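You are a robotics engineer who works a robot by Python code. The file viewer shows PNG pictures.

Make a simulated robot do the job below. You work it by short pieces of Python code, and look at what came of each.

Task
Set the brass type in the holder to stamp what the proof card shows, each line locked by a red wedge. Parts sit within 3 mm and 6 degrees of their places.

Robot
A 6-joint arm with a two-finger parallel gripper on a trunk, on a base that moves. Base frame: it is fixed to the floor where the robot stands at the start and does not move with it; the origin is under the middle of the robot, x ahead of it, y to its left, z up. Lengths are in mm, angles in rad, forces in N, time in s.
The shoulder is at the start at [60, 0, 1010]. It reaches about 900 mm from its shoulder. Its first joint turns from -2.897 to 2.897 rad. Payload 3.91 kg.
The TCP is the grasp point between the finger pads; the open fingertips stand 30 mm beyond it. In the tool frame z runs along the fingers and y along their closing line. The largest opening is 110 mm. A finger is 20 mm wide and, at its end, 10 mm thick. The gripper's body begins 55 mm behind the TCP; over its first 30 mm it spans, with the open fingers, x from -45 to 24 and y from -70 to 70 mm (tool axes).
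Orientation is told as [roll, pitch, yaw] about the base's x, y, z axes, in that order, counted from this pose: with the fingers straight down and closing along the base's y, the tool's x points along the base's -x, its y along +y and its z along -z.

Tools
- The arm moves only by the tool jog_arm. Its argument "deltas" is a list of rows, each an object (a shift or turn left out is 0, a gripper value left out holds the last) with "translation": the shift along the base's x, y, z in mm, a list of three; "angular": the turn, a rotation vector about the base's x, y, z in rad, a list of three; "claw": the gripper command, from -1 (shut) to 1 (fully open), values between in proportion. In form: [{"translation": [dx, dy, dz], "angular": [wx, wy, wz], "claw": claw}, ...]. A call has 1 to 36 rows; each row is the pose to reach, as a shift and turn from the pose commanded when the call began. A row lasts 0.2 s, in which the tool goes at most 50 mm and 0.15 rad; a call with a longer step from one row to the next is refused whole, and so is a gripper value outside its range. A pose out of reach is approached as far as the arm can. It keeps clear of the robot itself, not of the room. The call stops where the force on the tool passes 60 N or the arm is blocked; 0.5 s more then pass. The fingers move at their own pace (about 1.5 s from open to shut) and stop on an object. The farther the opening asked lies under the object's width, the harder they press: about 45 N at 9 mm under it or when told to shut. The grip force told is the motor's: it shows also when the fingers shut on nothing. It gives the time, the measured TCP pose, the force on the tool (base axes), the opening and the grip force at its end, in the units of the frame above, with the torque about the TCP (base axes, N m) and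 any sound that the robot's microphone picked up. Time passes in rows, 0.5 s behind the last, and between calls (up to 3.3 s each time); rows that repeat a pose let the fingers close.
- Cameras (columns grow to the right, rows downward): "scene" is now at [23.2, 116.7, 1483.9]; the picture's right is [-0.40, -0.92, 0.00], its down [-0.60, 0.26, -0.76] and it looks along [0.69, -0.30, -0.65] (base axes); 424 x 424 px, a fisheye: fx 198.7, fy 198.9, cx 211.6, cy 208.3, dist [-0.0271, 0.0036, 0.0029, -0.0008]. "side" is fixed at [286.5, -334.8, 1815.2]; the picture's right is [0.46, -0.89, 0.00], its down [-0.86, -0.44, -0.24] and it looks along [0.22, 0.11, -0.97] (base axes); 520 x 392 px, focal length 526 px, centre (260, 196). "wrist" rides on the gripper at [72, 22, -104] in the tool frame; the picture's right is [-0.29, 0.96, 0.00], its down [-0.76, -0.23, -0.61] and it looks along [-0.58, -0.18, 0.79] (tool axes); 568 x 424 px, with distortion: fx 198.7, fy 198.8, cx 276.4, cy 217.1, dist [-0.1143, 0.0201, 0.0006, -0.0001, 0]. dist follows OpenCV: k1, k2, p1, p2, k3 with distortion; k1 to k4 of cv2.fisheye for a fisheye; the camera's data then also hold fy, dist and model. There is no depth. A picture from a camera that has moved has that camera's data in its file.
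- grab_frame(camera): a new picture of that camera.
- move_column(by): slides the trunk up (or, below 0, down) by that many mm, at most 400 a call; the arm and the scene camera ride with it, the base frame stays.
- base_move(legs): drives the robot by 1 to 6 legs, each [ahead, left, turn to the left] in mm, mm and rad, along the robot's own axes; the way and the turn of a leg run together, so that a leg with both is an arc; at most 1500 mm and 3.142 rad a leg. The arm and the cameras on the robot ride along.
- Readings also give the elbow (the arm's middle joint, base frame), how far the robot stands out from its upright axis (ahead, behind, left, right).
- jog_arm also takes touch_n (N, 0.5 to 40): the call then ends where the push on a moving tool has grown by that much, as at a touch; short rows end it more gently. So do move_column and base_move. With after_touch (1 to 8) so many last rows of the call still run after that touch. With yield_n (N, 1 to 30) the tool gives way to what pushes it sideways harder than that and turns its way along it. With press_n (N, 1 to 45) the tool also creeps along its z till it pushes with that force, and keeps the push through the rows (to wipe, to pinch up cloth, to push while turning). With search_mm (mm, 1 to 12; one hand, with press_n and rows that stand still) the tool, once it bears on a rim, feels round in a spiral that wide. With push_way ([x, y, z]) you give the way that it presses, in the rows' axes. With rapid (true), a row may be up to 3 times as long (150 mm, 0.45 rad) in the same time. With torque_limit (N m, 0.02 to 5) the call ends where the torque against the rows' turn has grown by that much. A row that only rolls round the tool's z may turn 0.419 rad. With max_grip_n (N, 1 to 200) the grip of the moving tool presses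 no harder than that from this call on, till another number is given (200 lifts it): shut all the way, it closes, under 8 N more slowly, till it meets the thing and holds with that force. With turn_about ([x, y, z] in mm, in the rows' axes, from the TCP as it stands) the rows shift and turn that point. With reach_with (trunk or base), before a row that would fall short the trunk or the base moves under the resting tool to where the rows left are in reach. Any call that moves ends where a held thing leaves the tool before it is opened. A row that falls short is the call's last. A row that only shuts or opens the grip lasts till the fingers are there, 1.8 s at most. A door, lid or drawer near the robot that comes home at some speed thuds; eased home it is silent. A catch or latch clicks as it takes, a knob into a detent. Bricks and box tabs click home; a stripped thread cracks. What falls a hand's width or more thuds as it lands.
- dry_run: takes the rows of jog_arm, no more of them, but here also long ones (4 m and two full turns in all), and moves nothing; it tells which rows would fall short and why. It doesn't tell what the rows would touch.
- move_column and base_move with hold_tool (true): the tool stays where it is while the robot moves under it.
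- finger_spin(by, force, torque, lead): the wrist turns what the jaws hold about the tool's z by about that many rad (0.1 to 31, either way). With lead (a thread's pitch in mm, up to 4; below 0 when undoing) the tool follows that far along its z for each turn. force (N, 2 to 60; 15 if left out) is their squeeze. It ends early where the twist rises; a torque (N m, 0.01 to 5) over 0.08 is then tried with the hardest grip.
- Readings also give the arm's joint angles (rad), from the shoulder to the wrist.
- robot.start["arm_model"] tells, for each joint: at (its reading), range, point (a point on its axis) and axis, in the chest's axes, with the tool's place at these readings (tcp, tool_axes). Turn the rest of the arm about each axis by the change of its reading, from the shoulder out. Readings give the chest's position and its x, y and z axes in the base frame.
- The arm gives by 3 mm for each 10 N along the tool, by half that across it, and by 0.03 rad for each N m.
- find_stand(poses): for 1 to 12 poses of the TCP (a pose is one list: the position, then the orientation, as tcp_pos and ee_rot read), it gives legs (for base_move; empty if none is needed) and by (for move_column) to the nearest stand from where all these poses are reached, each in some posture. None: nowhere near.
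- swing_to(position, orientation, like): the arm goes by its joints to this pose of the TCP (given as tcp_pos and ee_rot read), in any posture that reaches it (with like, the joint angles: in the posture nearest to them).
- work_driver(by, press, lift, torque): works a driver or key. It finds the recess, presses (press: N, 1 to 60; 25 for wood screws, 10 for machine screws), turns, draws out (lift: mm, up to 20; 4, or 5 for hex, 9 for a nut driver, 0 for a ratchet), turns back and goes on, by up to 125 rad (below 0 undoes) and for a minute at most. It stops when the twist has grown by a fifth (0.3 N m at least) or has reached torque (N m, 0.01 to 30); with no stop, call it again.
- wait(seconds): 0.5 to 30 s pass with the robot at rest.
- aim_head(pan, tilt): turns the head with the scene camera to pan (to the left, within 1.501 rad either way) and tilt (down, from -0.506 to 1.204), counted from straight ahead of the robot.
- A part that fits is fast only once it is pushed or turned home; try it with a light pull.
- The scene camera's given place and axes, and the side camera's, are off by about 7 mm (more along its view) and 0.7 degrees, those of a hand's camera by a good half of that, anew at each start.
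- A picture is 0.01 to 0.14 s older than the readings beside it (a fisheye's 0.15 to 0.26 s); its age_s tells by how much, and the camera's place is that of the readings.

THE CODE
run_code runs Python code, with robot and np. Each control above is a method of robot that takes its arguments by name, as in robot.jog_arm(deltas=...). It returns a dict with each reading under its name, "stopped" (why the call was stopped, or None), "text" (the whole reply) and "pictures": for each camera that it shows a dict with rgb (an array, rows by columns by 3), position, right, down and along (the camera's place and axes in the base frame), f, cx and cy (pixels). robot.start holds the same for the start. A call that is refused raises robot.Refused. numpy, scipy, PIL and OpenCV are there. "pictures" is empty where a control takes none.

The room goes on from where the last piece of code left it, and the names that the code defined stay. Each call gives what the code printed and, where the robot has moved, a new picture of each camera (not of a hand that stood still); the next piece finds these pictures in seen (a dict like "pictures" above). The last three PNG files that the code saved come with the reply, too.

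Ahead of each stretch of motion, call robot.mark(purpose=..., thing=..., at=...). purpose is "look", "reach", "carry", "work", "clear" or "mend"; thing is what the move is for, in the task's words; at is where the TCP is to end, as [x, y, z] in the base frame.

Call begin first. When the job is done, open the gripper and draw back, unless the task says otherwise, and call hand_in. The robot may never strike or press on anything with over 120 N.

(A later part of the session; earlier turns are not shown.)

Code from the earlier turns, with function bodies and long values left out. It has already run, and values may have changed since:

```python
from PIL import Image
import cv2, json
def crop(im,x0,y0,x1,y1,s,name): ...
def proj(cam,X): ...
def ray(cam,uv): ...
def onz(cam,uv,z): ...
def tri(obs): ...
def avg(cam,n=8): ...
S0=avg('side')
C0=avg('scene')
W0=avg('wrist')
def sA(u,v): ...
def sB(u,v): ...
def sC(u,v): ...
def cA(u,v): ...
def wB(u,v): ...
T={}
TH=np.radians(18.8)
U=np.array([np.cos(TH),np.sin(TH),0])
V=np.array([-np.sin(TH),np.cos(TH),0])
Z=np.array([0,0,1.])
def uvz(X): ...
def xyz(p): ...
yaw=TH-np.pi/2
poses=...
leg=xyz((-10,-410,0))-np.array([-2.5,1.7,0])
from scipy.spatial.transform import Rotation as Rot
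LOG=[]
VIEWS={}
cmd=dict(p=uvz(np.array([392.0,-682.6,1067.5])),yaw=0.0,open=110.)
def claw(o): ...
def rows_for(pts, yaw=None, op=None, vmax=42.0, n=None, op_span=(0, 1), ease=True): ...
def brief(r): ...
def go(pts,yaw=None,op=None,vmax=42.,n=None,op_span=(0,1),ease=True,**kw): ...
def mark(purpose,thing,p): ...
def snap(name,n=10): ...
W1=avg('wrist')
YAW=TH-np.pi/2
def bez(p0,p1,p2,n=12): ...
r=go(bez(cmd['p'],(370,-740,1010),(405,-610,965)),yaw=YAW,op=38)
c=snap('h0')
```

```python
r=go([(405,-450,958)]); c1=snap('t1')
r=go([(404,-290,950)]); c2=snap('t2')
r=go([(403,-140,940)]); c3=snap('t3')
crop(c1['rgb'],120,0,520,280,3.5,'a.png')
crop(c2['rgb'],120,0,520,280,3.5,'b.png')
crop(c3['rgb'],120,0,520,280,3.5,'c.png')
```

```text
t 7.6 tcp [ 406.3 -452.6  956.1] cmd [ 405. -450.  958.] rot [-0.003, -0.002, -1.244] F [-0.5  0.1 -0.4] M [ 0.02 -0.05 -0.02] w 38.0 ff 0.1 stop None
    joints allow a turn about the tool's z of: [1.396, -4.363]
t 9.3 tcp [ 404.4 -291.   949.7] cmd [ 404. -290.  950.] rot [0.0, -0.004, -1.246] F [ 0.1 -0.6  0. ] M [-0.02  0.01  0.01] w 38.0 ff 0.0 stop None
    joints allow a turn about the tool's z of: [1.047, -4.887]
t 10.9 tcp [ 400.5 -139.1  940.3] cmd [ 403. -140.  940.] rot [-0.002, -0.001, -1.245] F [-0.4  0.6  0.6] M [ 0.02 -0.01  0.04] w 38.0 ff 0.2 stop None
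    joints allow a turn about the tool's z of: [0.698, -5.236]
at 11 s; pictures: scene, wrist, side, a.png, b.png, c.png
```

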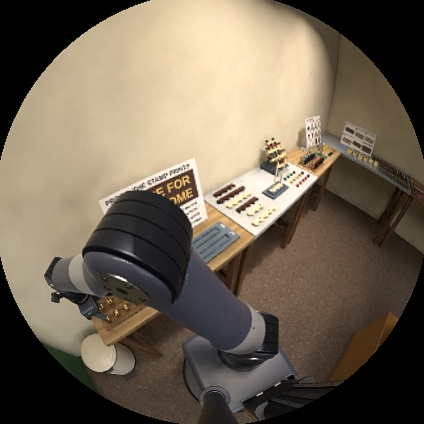

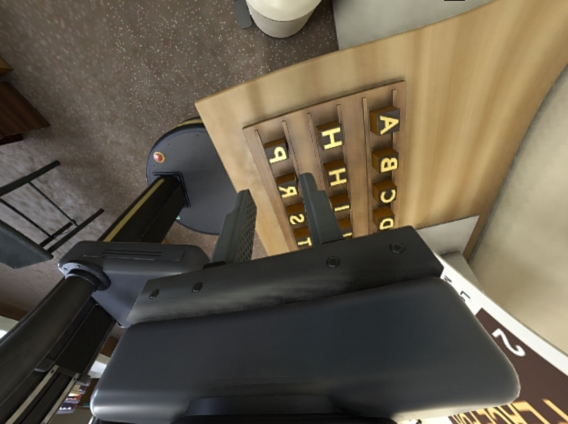

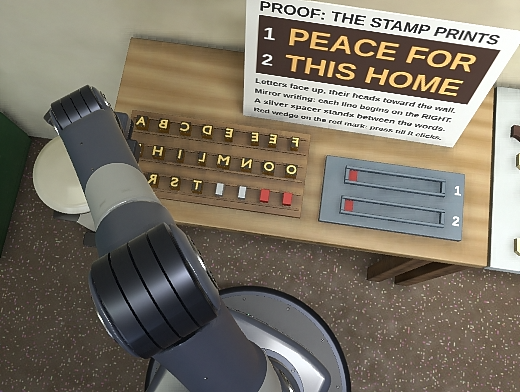

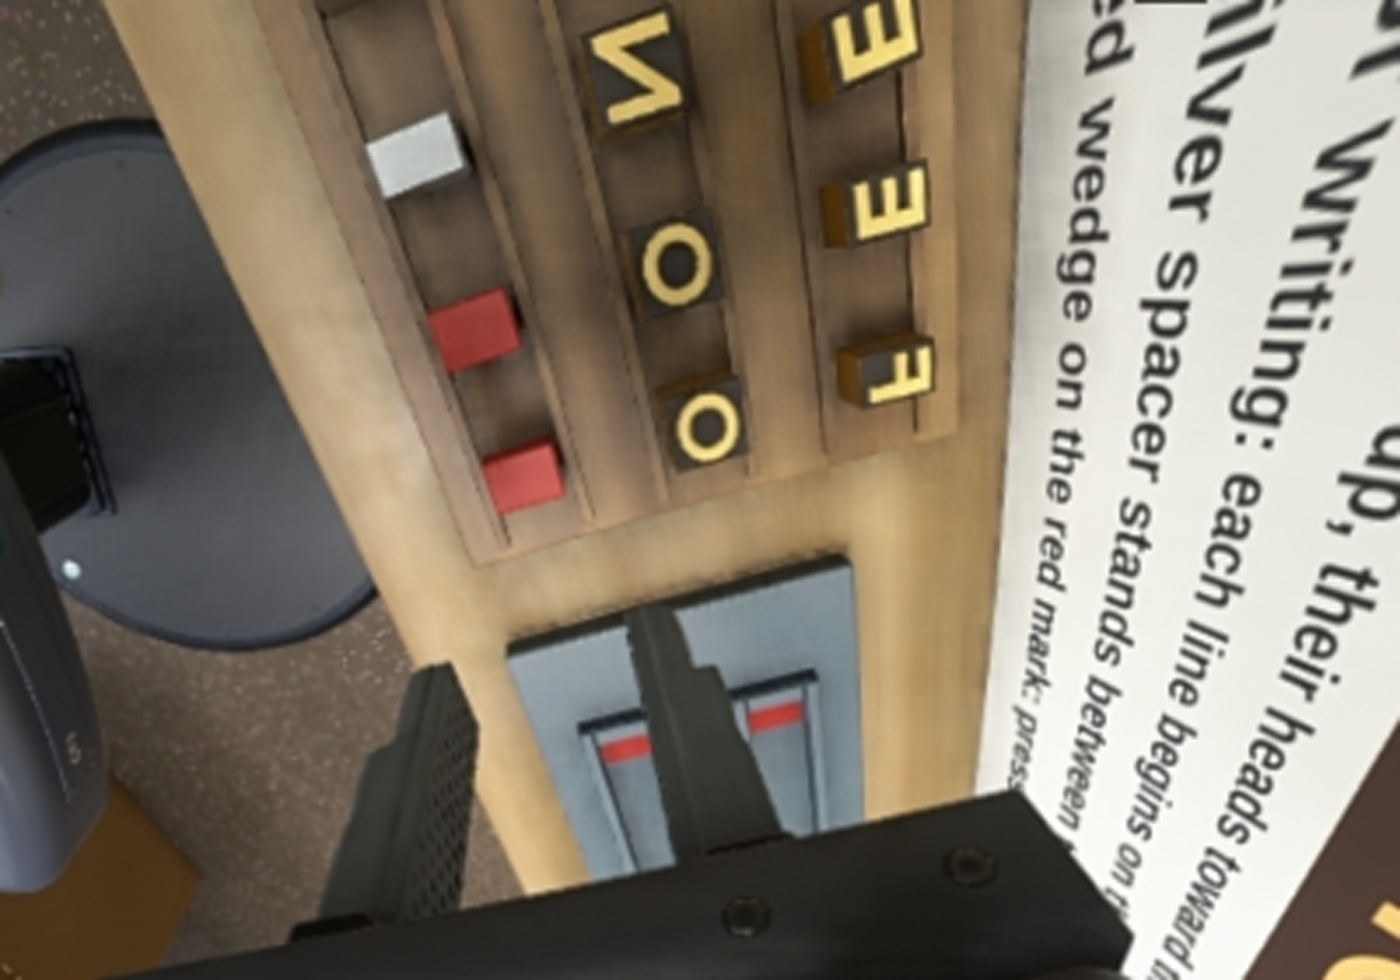

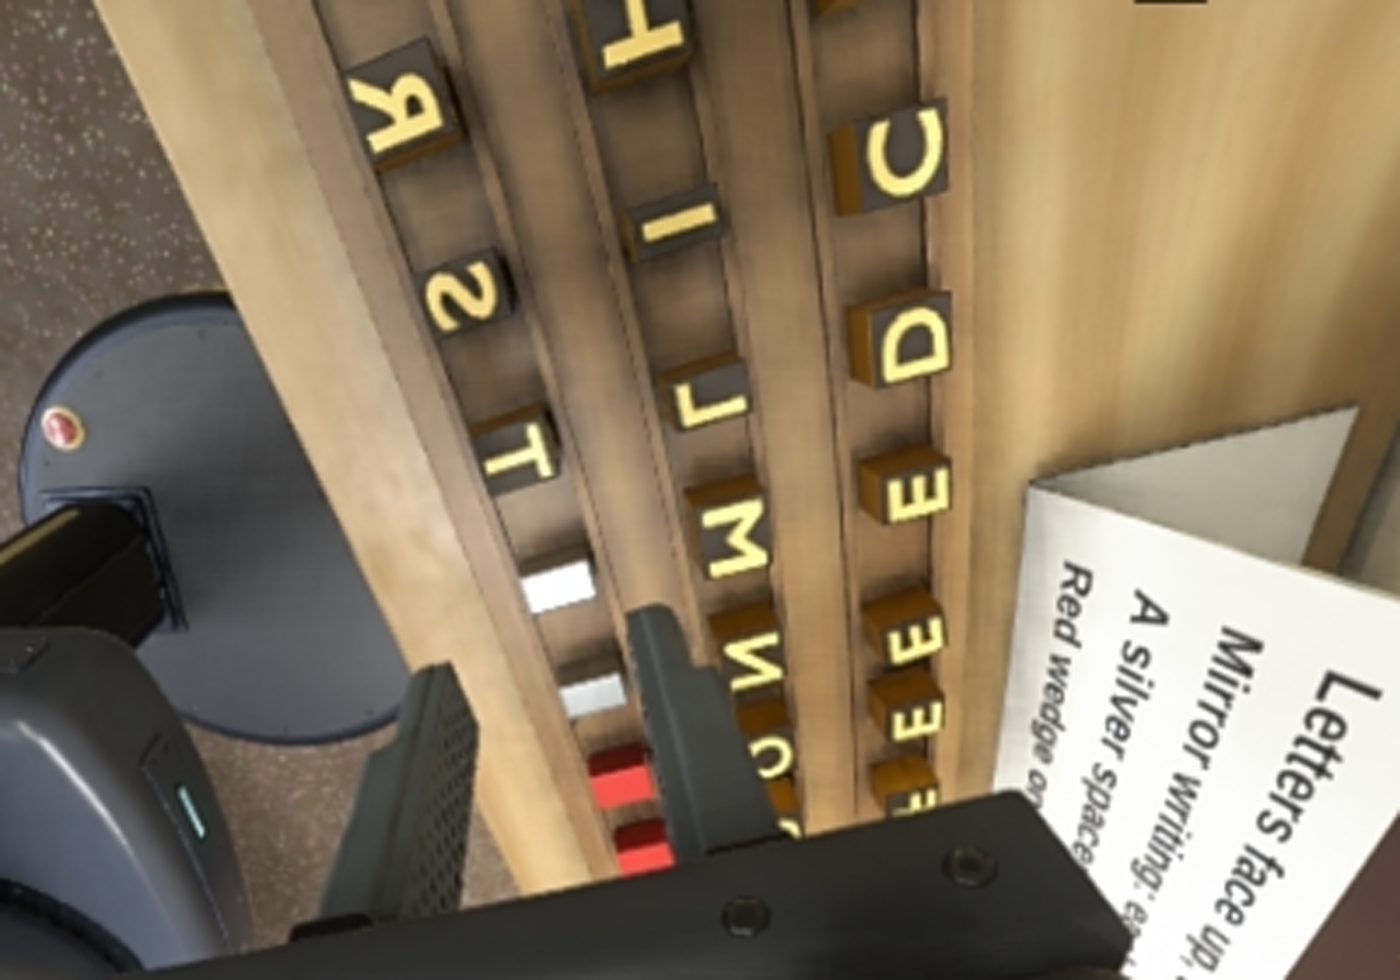

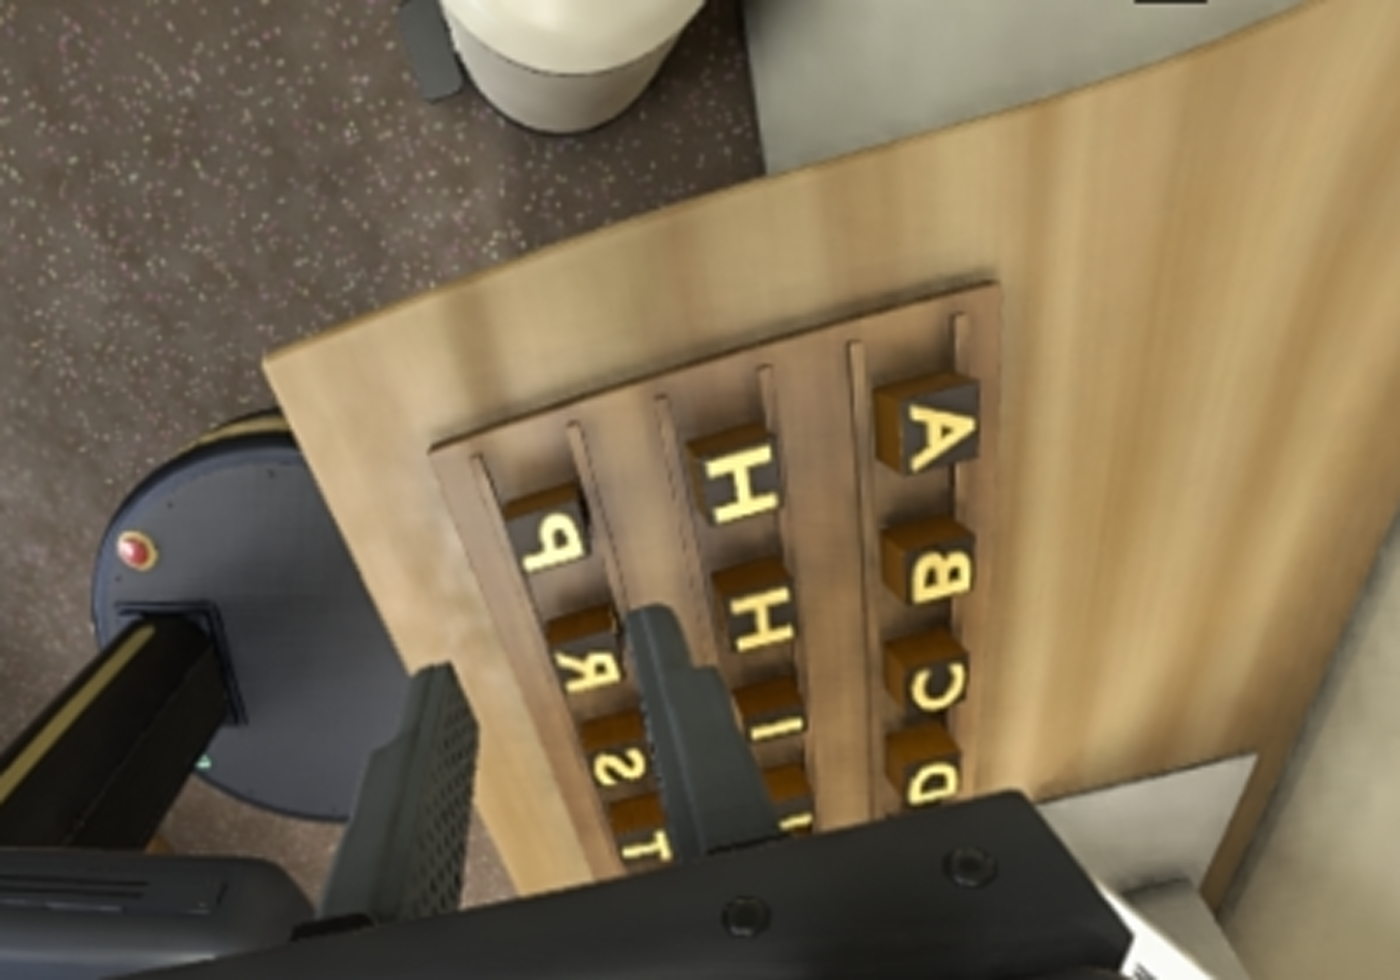

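```python
R0=np.diag([-1.,1,-1])
def toolR(rpy): return Rot.from_euler('xyz',rpy).as_matrix()@R0
for k,c in VIEWS.items():
    Rt=toolR(c['read']['ee_rot']); 
    print(k,(Rt.T@(c['position']-np.array(c['read']['tcp_pos']))).round(2),(np.array([c['right'],c['down'],c['along']])@Rt).round(4).tolist())
Ms=[(toolR(c['read']['ee_rot']).T@(c['position']-np.array(c['read']['tcp_pos'])),np.array([c['right'],c['down'],c['along']])@toolR(c['read']['ee_rot'])) for c in VIEWS.values()]
MP0=np.mean([m[0] for m in Ms],0); MR0=Rot.from_matrix(np.mean([m[1] for m in Ms],0)).as_matrix()
INTR={k:W0[k] for k in('f','fy','cx','cy','dist','model')}
def toolcam(mp=None,mr=None):
    mp=MP0 if mp is None else mp; mr=MR0 if mr is None else mr
    return dict(INTR,position=mp,right=mr[0],down=mr[1],along=mr[2])
def overlay(im,box,s,segs,cam,name=None,col=(255,0,0),gamma=1.0):
    x0,y0,x1,y1=box
    c=cv2.resize(im[y0:y1,x0:x1],None,fx=s,fy=s,interpolation=cv2.INTER_CUBIC)
    if gamma!=1: c=(255*(c/255.)**gamma).astype(np.uint8)
    c=np.ascontiguousarray(c)
    for a,b in segs:
        p=proj(cam,np.linspace(a,b,8)); p=((p-[x0,y0]+0.5)*s-0.5)
        cv2.polylines(c,[np.round(p*16).astype(np.int32)],False,col,1,cv2.LINE_AA,4)
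    if name: Image.fromarray(c).save(name)
    return c
def boxsegs(lo,hi):
    S=[]
    for ax in range(3):
        o=[i for i in range(3) if i!=ax]
        for a in(0,1):
            for b in(0,1):
                p=np.zeros(3);p[o[0]]=(lo,hi)[a][o[0]];p[o[1]]=(lo,hi)[b][o[1]];q=p.copy();p[ax]=lo[ax];q[ax]=hi[ax];S.append((p,q))
    return S
def fsegs(o): return boxsegs((-10,o/2,-30),(10,o/2+10,30))+boxsegs((-10,-o/2-10,-30),(10,-o/2,30))
overlay(VIEWS['t2']['rgb'],(200,160,360,280),9,fsegs(38),toolcam(),'a.png',gamma=0.6)
overlay(W0['rgb'],(330,145,440,245),10,fsegs(109.9),toolcam(),'b.png',gamma=0.7)
overlay(W0['rgb'],(140,185,250,285),10,fsegs(109.9),toolcam(),'c.png',gamma=0.7)
```

```text
h0 [  71.79   21.7  -103.79] [[-0.2883, 0.9575, 0.0023], [-0.7603, -0.2274, -0.6084], [-0.582, -0.1772, 0.7937]]
t1 [  71.62   21.71 -106.01] [[-0.2914, 0.9566, -0.0022], [-0.758, -0.2324, -0.6096], [-0.5836, -0.176, 0.7928]]
t2 [  72.98   22.39 -103.29] [[-0.2887, 0.9574, 0.0014], [-0.7617, -0.2289, -0.6063], [-0.58, -0.176, 0.7953]]
t3 [  72.48   21.46 -104.02] [[-0.2905, 0.9568, -0.0021], [-0.7583, -0.2316, -0.6094], [-0.5836, -0.1754, 0.7928]]
at 11 s; pictures: a.png, b.png, c.png
```

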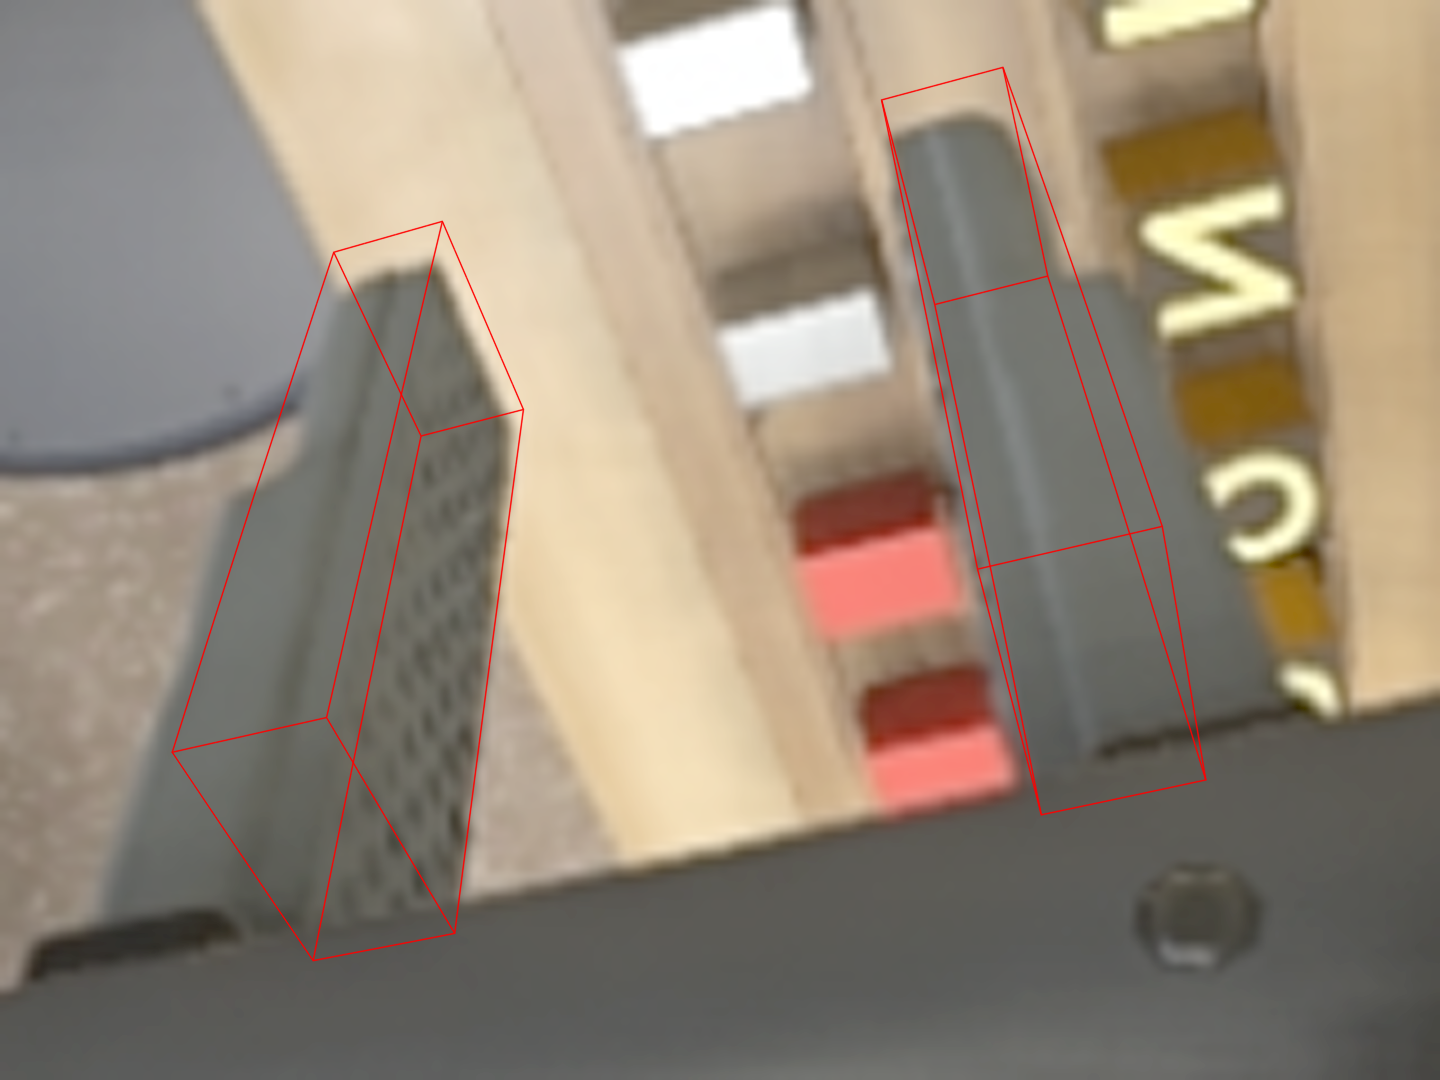

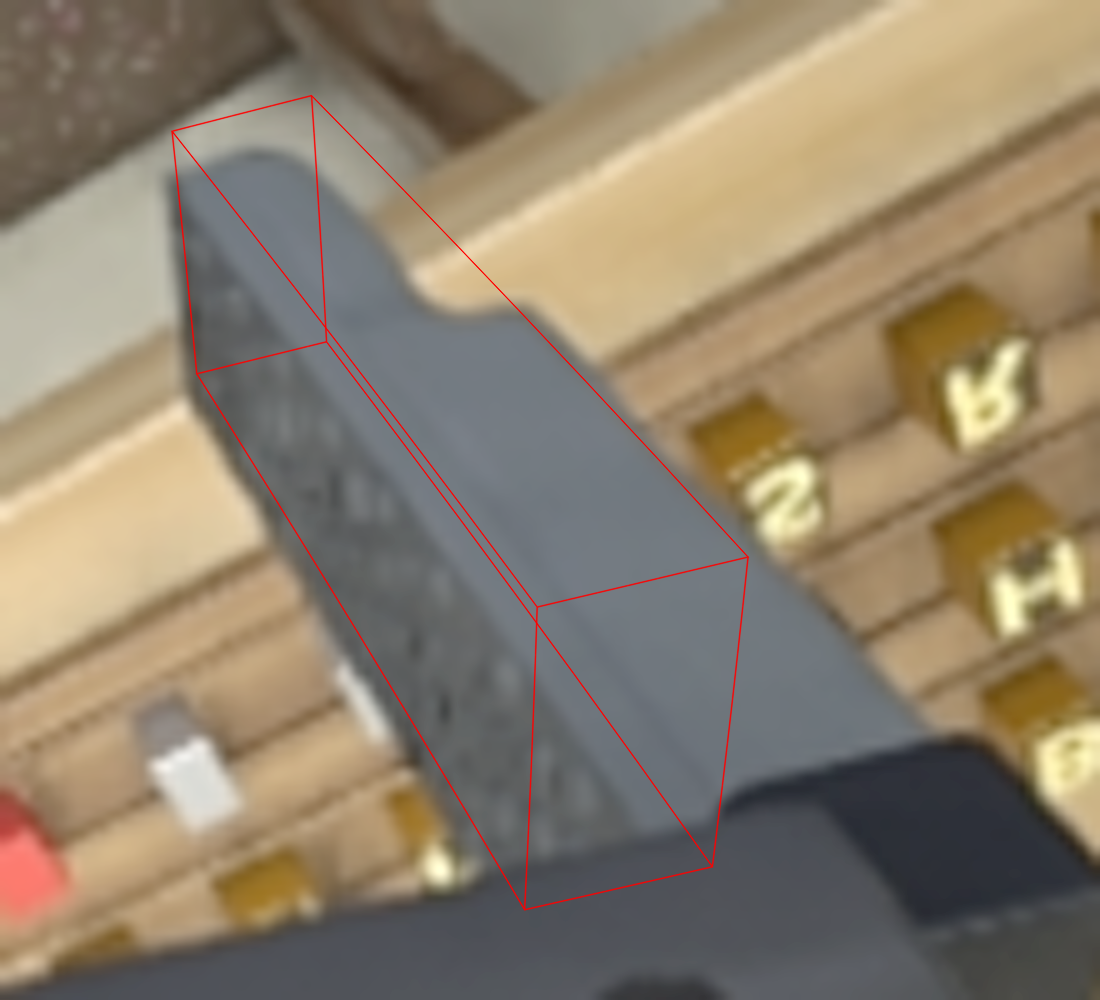

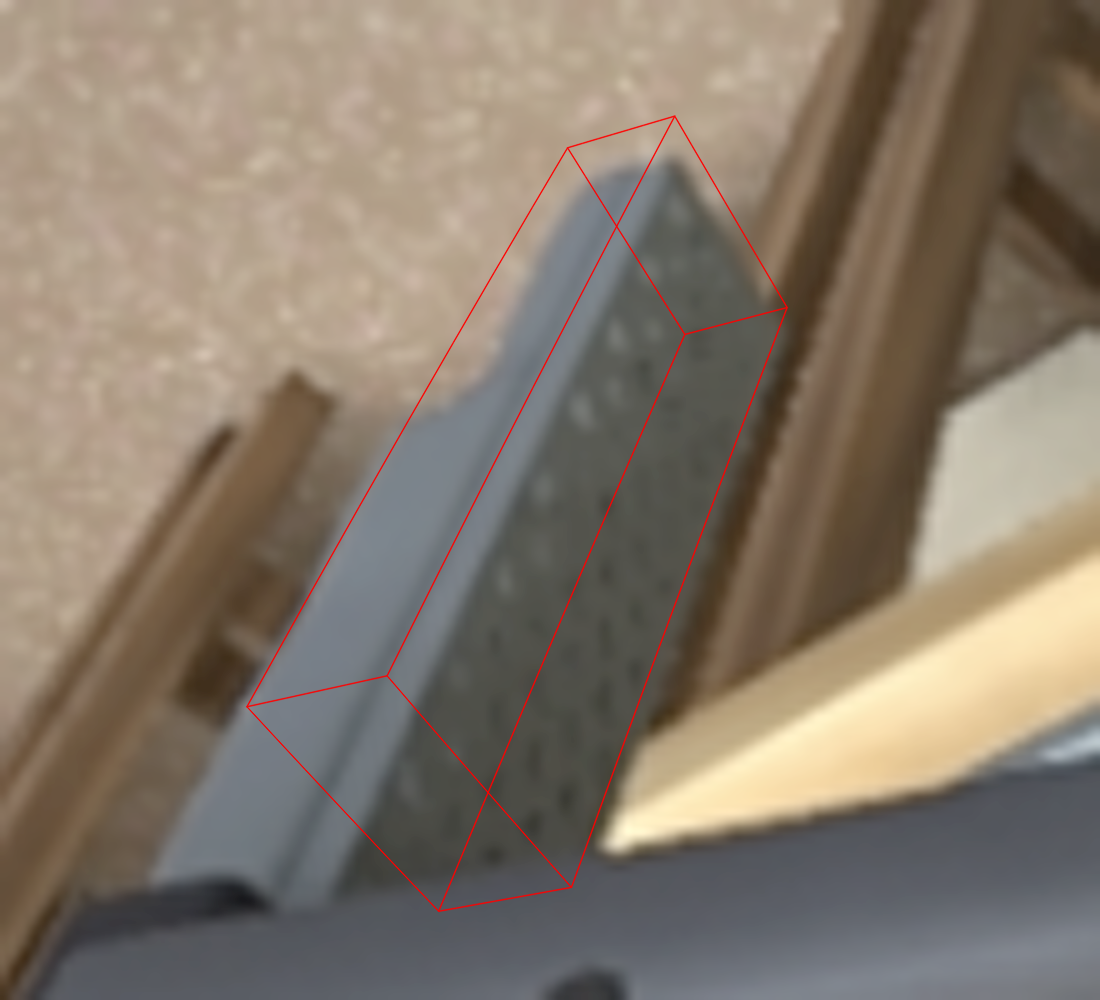

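```python
# work in table frame (u,v,z); tool axes for yaw=YAW: x->+v, y->+u, z->-z
RT=np.array([[0,1,0],[1,0,0],[0,0,-1.]])
MP=MP0.copy(); MR=MR0.copy()
def camat(p,rv=(0,0,0),mp=None,mr=None):
    mp=MP if mp is None else mp; mr=MR if mr is None else mr
    Rt=Rot.from_rotvec(rv).as_matrix()@RT
    A=mr@Rt.T
    return dict(INTR,position=np.array(p,float)+Rt@mp,right=A[0],down=A[1],along=A[2])
def ortho(im,cam,z,ur,vr,s=4,name=None,grid=True,gamma=1.0):
    us=np.arange(ur[1],ur[0],-1/s)-0.5/s; vs=np.arange(vr[1],vr[0],-1/s)-0.5/s
    VV,UU=np.meshgrid(vs,us)
    p=proj(cam,np.c_[UU.ravel(),VV.ravel(),np.full(UU.size,z)]).astype(np.float32)
    o=cv2.remap(im,p[:,0].reshape(UU.shape),p[:,1].reshape(UU.shape),cv2.INTER_CUBIC)
    if gamma!=1: o=(255*(o/255.)**gamma).astype(np.uint8)
    if grid:
        o=np.ascontiguousarray(o)
        for u in range(int(np.ceil(ur[0]/10)*10),int(ur[1]),10):
            y=int(round((ur[1]-u)*s)); cv2.line(o,(0,y),(10,y),(0,255,255),1); cv2.putText(o,str(u),(12,y+4),0,0.4,(0,255,255),1)
        for v in range(int(np.ceil(vr[0]/10)*10),int(vr[1]),10):
            x=int(round((vr[1]-v)*s)); cv2.line(o,(x,0),(x,10),(0,255,255),1)
            if v%20==0: cv2.putText(o,str(v),(x-16,22),0,0.4,(0,255,255),1)
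    if name: Image.fromarray(o).save(name)
    return o
def q(u,v): return np.array([120+(u+.5)/3.5-.5,(v+.5)/3.5-.5])
def qh(u,v): return np.array([(u+.5)/2.5-.5,(v+.5)/2.5-.5])
CM={k:camat(c['cmd']['p']) for k,c in VIEWS.items()}
for n,o in {'C':[('t2',q(905,150)),('t3',q(938,687))],'S':[('t2',q(463,297)),('t3',q(619,768))],'R':[('t2',q(398,112)),('t3',q(587,671))],
 'sp2':[('t1',q(415,155)),('t2',q(594,695))],'w1':[('t1',q(474,330)),('t2',q(620,786))],'E2':[('t1',q(873,38)),('t2',q(916,640))],
 'holdFL':[('t1',q(508,657)),('h0',qh(537,122))],'holdBL':[('t1',q(849,563)),('h0',qh(876,-2))],'red1':[('t1',q(804,721)),('h0',qh(837,202))],'rail1':[('t1',q(818,682)),('h0',qh(848,133))],
 'cardfoot':[('t2',q(1358,405)),('t3',q(1259,753))]}.items():
    X,e=tri([(CM[k],p) for k,p in o]); print(n,X.round(1),e)
```

```text
C [ 514.9 -216.8  851.5] [array([ 1.02, -0.32]), array([-0.73,  0.03])]
S [ 403.9 -219.2  851.8] [array([ 1.06, -0.4 ]), array([-0.77,  0.25])]
R [ 403.2 -178.   852. ] [array([ 1.26, -0.5 ]), array([-0.92,  0.31])]
sp2 [ 403.  -345.4  848.9] [array([ 0.7 , -0.27]), array([-0.5 ,  0.16])]
w1 [ 402.8 -387.8  849. ] [array([ 0.1 , -0.03]), array([-0.07,  0.02])]
E2 [ 512.8 -353.   851.8] [array([ 0.52, -0.21]), array([-0.36,  0.02])]
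holdFL [ 375.  -497.1  828.1] [array([ 0.38, -0.14]), array([-0.51,  0.18])]
holdBL [ 506.7 -496.7  826.2] [array([ 2.02, -0.19]), array([-2.8 ,  1.06])]
red1 [ 482.6 -559.9  828.7] [array([ 0.68, -0.06]), array([-0.92,  0.24])]
rail1 [ 487.9 -536.3  837.6] [array([ 1.24, -0.11]), array([-1.7 ,  0.48])]
cardfoot [ 688.2 -323.7  817.6] [array([ 0.7 , -0.06]), array([-0.44, -0.08])]
at 11 s; pictures: none, as the robot has not moved
```

```python
a=ortho(VIEWS['t3']['rgb'],CM['t3'],851.5,(380,540),(-290,-110),4)
b=ortho(VIEWS['t2']['rgb'],CM['t2'],851.5,(380,540),(-370,-150),4)
c=ortho(VIEWS['t1']['rgb'],CM['t1'],851.5,(380,540),(-460,-310),4)
Image.fromarray(np.hstack([a,b])).save('a.png')
d=ortho(VIEWS['h0']['rgb'],CM['h0'],835,(360,520),(-770,-490),5,'c.png',gamma=0.7)
Image.fromarray(c).save('b.png')
```

```text
at 11 s; pictures: a.png, c.png, b.png
```

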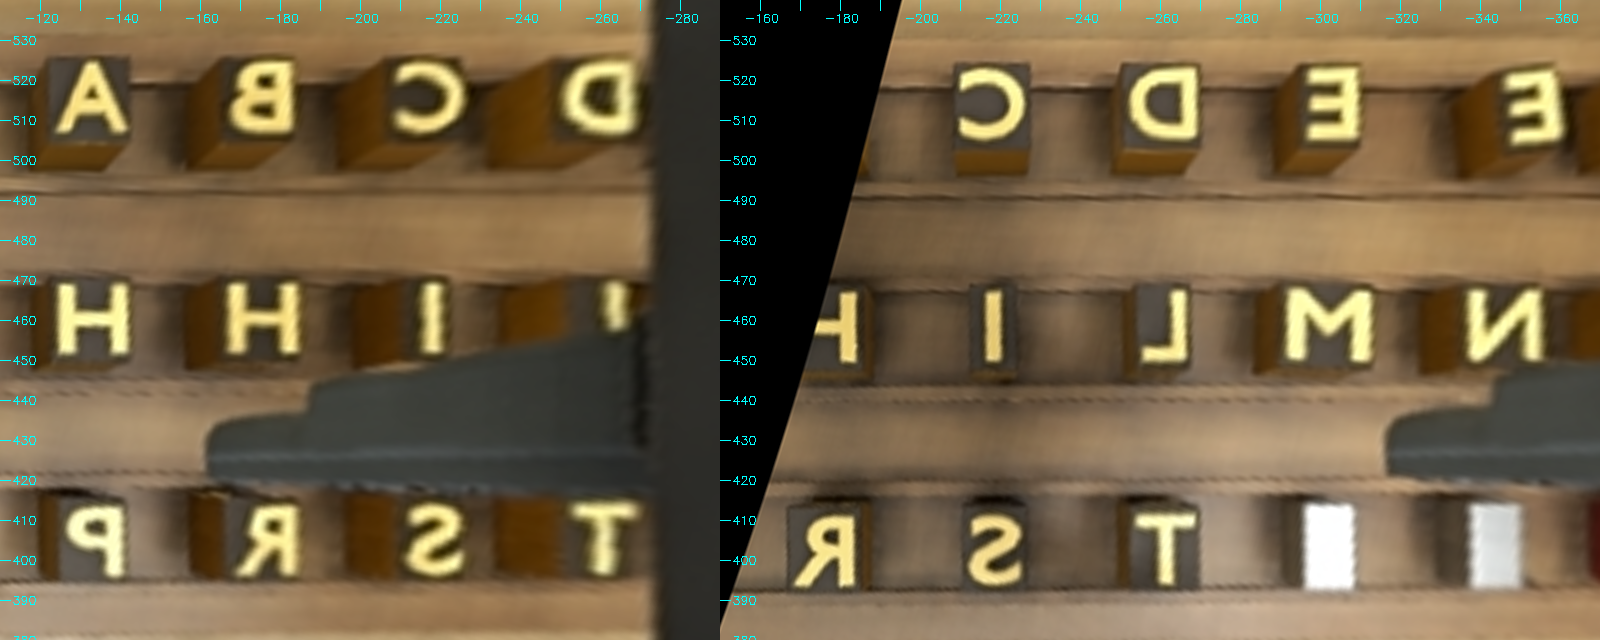

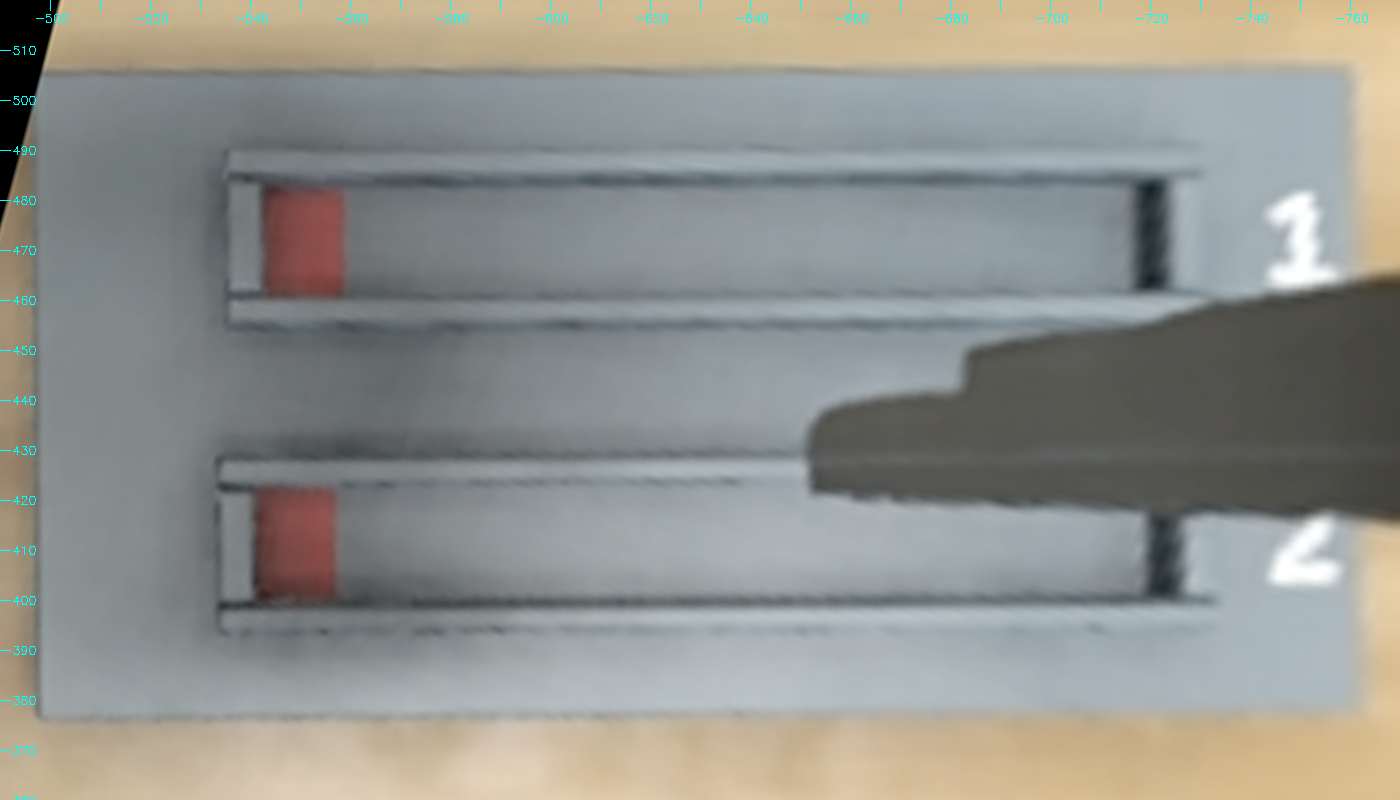

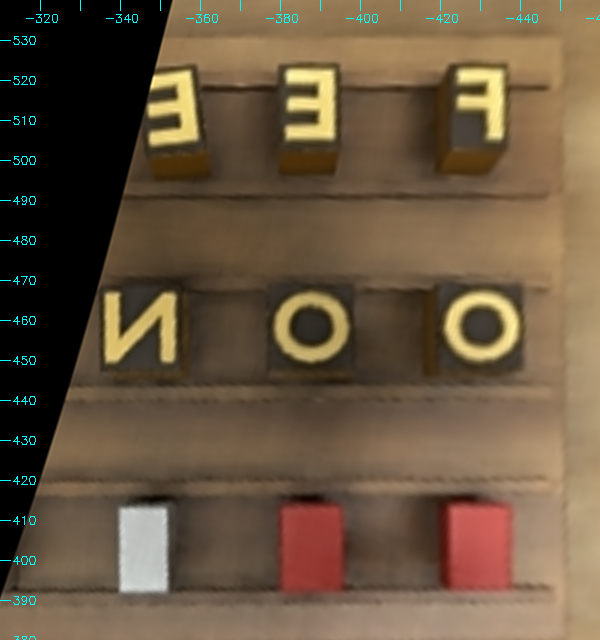

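```python
RUV=np.array([U,V,Z])
def cam_uv(c):
    d=dict(c); d['position']=RUV@c['position']
    for k in('right','down','along'): d[k]=RUV@c[k]
    return d
ims=[ortho(VIEWS[k]['rgb'],CM[k],0,(-500,500),(-1300,700),0.4,grid=False) for k in('h0','t1','t2','t3')]
ims+=[ortho(c['rgb'],cam_uv(c),0,(-500,500),(-1300,700),0.4,grid=False) for c in(W0,W1)]
Image.fromarray(np.vstack([np.hstack(ims[i:i+2]) for i in(0,2,4)])).save('a.png')
a=ortho(VIEWS['t2']['rgb'],CM['t2'],851.5,(385,530),(-285,-195),8)
b=ortho(VIEWS['t1']['rgb'],CM['t1'],851.5,(385,530),(-445,-335),8)
Image.fromarray(np.hstack([a,b])).save('b.png')
```

```text
at 11 s; pictures: a.png, b.png
```

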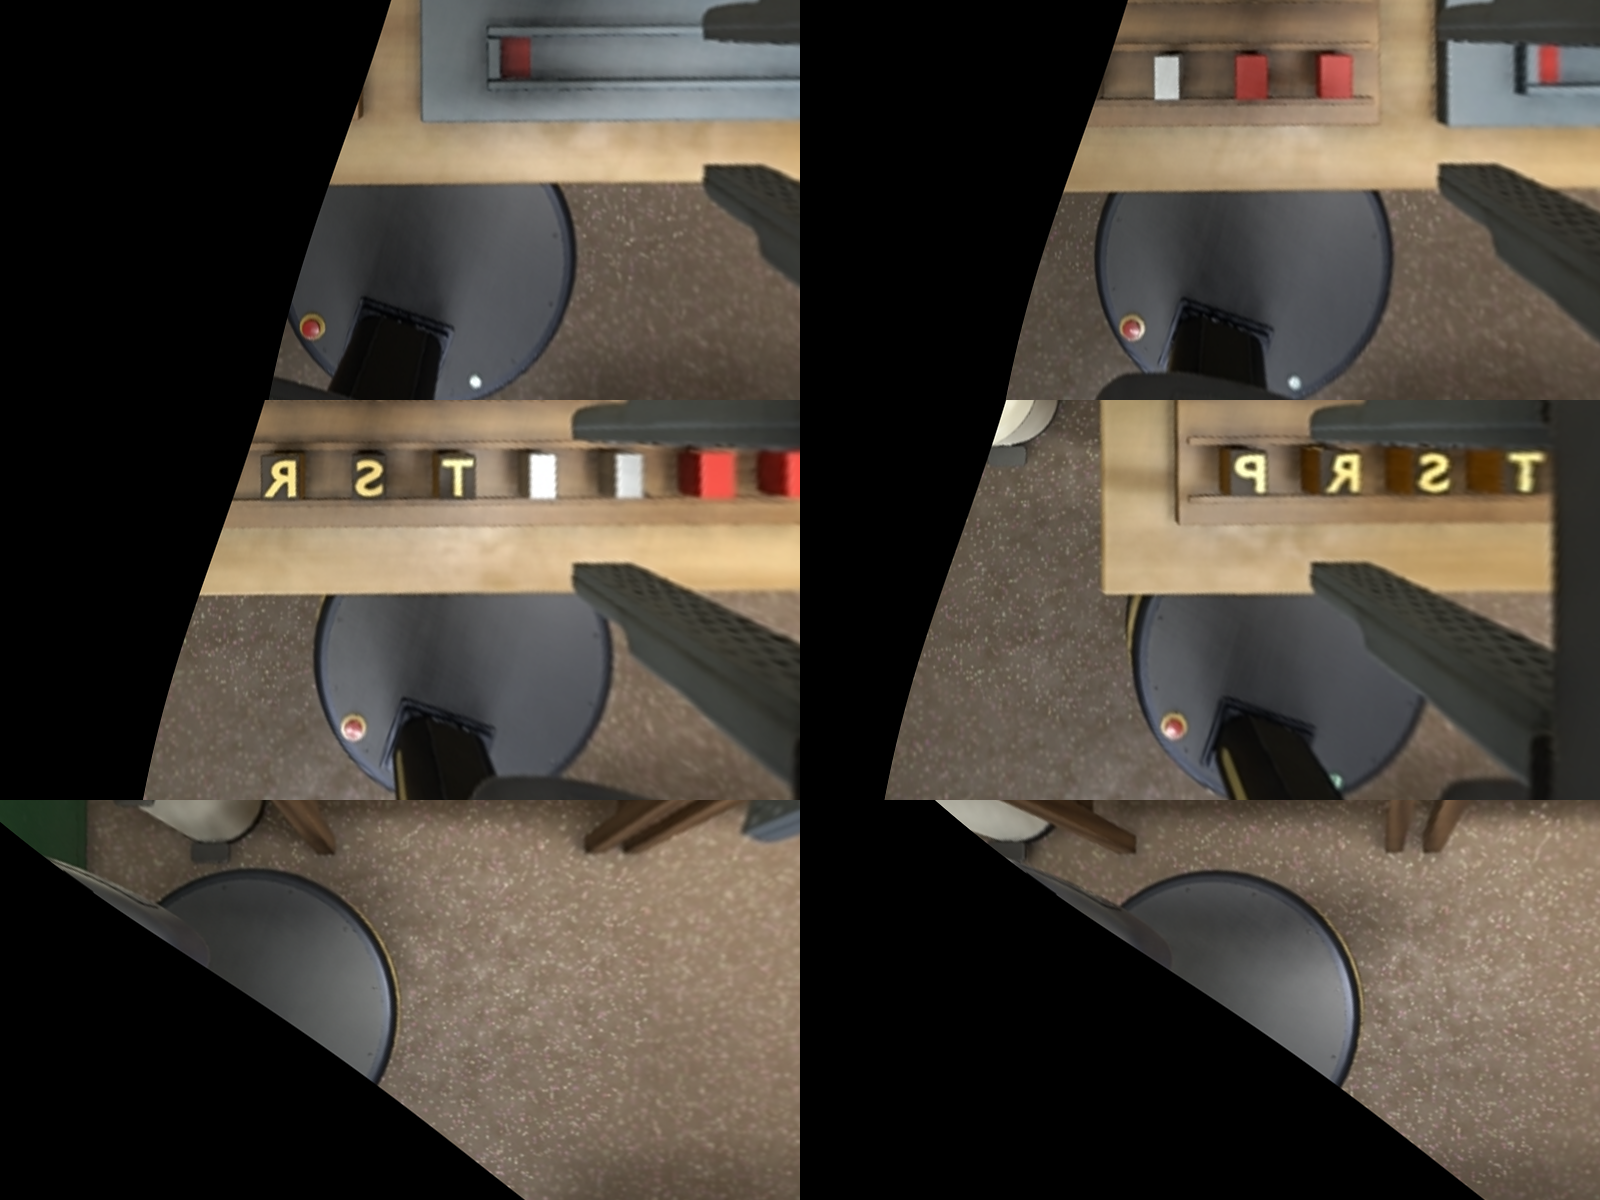

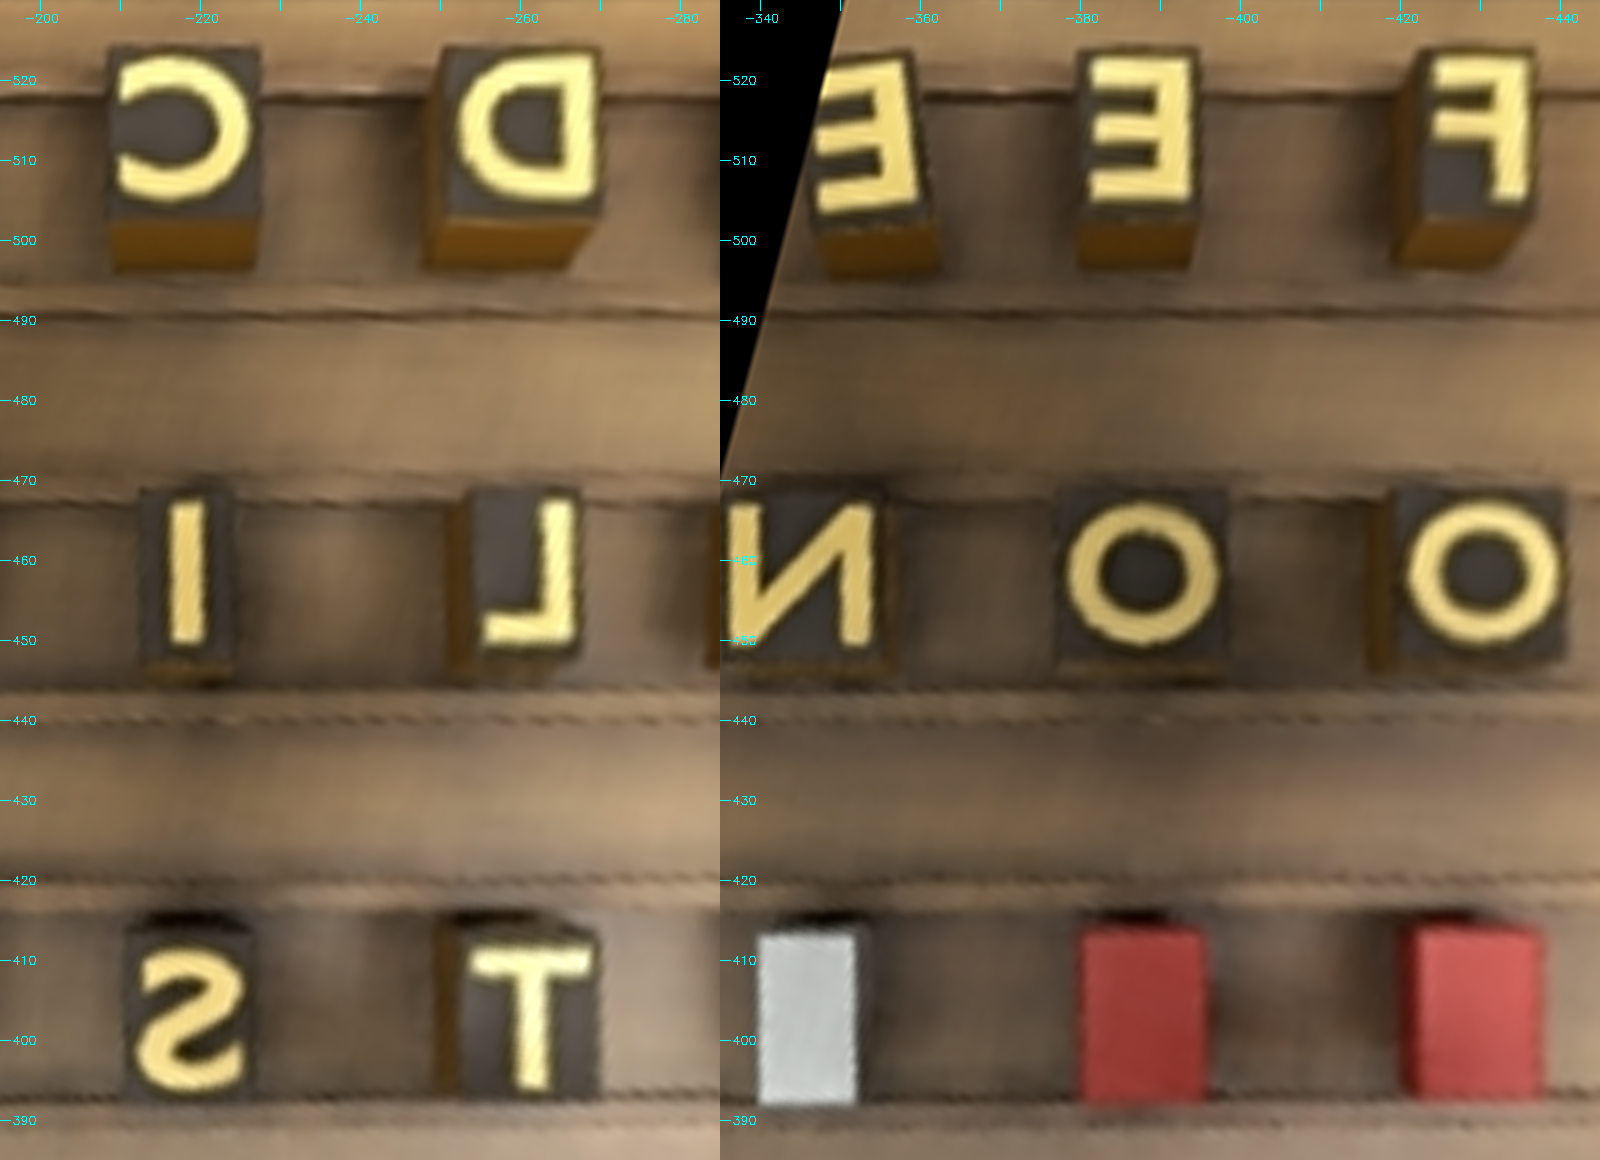

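```python
from scipy.optimize import least_squares
from scipy.sparse import lil_matrix
def gray(im): return cv2.cvtColor(im,cv2.COLOR_RGB2GRAY).astype(np.float32)
def patch(g,cam,X,hu,hv,s):
    us=X[0]-(np.arange(-int(hu*s),int(hu*s)+1))/s; vs=X[1]-(np.arange(-int(hv*s),int(hv*s)+1))/s
    VV,UU=np.meshgrid(vs,us)
    p=proj(cam,np.c_[UU.ravel(),VV.ravel(),np.full(UU.size,X[2])]).astype(np.float32)
    ok=(p[:,0]>1).all() and (p[:,0]<g.shape[1]-2).all() and (p[:,1]>1).all() and (p[:,1]<g.shape[0]-2).all()
    return cv2.remap(g,p[:,0].reshape(UU.shape),p[:,1].reshape(UU.shape),cv2.INTER_CUBIC),ok
def match(gA,cA_,gB,cB_,X,hu,hv,s,srch):
    a,ok1=patch(gA,cA_,X,hu,hv,s); b,ok2=patch(gB,cB_,X,hu+srch,hv+srch,s)
    if not ok1: return None
    m=cv2.matchTemplate(b,a,cv2.TM_CCOEFF_NORMED)
    _,mx,_,(j,i)=cv2.minMaxLoc(m)
    if i in(0,m.shape[0]-1) or j in(0,m.shape[1]-1): return None
    di=0.5*(m[i-1,j]-m[i+1,j])/(m[i-1,j]-2*m[i,j]+m[i+1,j]); dj=0.5*(m[i,j-1]-m[i,j+1])/(m[i,j-1]-2*m[i,j]+m[i,j+1])
    d=-np.array([i+di-(m.shape[0]-1)/2,j+dj-(m.shape[1]-1)/2,0])/s
    return d,mx,proj(cA_,X)[0],proj(cB_,np.array(X)+d)[0]
# pose priors
PV={k:(VIEWS[k]['cmd']['p'].copy(),np.zeros(3)) for k in VIEWS}
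PV['W0']=(uvz([267.3,-294.5,1066.8]),np.array([0,0,-YAW])); PV['W1']=(uvz([392.0,-682.4,1067.8]),np.array([0,0,-YAW-0.002]))
IM={k:VIEWS[k]['rgb'] for k in VIEWS}; IM['W0']=W0['rgb']; IM['W1']=W1['rgb']
CM={k:camat(*PV[k]) for k in PV}
def hp(im):
    g=np.log(gray(im)+10); return np.clip(cv2.GaussianBlur(g,(0,0),0.6)-cv2.GaussianBlur(g,(0,0),2.5),-0.15,0.25)
HP={k:hp(IM[k]) for k in IM}
OBS=[]
import itertools
for a,b in itertools.combinations(IM,2):
    n=0;ds=[]
    for u in range(-700,400,110):
        for v in range(-1300,600,110):
            X=np.array([u,v,0.])
            pa=proj(CM[a],X)[0];pb=proj(CM[b],X)[0]
            if min((X-CM[k]['position'])@CM[k]['along']/np.linalg.norm(X-CM[k]['position']) for k in(a,b))<0.55: continue
            if not(15<pb[0]<550 and 15<pb[1]<270 and pa[1]<270): continue
            m=match(HP[a],CM[a],HP[b],CM[b],X,60,60,0.4,40)
            if m and m[1]>0.55:
                pt,_=patch(gray(IM[a]),CM[a],X,60,60,0.4)
                col=np.array([patch(IM[a][...,c].astype(np.float32),CM[a],X,60,60,0.4)[0] for c in(0,2)])
                ratio=cv2.GaussianBlur(col[0]/(col[1]+1),(0,0),2)
                if ratio.min()>1.1 and ratio.max()<1.6:
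                    OBS.append(('floor',X,{a:m[2],b:m[3]})); n+=1; ds.append(m[0])
    if n: print(a,b,n,np.median(ds,0).round(1),np.std(ds,0).round(1))
G={k:gray(IM[k]) for k in IM}
for nm,X,a,b in [('R',(403,-177.5),'t2','t3'),('S',(403,-218.5),'t2','t3'),('C',(514,-218),'t2','t3'),('D',(514,-260),'t2','t3'),('T',(403,-261),'t2','t3'),('I',(459,-218),'t2','t3'),('E3',(514,-387),'t1','t2'),('E2',(513,-353),'t1','t2')]:
    X=np.array(X+(851.5,))
    f=lambda k: np.clip(IM[k][...,1].astype(np.float32),110,200)
    m=match(f(a),CM[a],f(b),CM[b],X,10.5,9 if nm!='E2' else 6.5,4,3)
    print(nm,m and (m[0].round(2),round(m[1],2)))
    if m and m[1]>0.8: OBS.append(('top',X,{a:m[2],b:m[3]}))
```

```text
h0 t1 20 [0.3 4.3 0. ] [0.9 1.3 0. ]
h0 t2 6 [2.  5.5 0. ] [1.4 2.  0. ]
h0 W0 23 [ -3.4 -16.6   0. ] [1.6 1.8 0. ]
h0 W1 16 [ -1.1 -13.2   0. ] [1.4 1.1 0. ]
t1 t2 12 [ 0.6 -1.2  0. ] [1.7 9.6 0. ]
t1 t3 5 [ 3.7 -4.4  0. ] [ 3.3 13.2  0. ]
t1 W0 16 [ -2.9 -20.2   0. ] [2.  2.5 0. ]
t1 W1 6 [ -1.3 -17.4   0. ] [2. 2. 0.]
t2 t3 23 [ 4.3 -2.3  0. ] [ 3.8 11.9  0. ]
t2 W0 3 [ -4.1 -20.9   0. ] [1.9 2.2 0. ]
W0 W1 41 [1.7 2.2 0. ] [0.5 1.5 0. ]
R (array([ 2.65, -0.72, -0.  ]), 0.95)
S (array([ 2.61,  0.01, -0.  ]), 0.96)
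C (array([ 1.79,  0.52, -0.  ]), 0.96)
D (array([ 1.71,  1.04, -0.  ]), 0.96)
T (array([ 2.55,  0.52, -0.  ]), 0.95)
I (array([ 2.12,  0.21, -0.  ]), 0.96)
E3 (array([ 0.32, -0.46, -0.  ]), 0.93)
E2 None
at 11 s; pictures: none, as the robot has not moved
```

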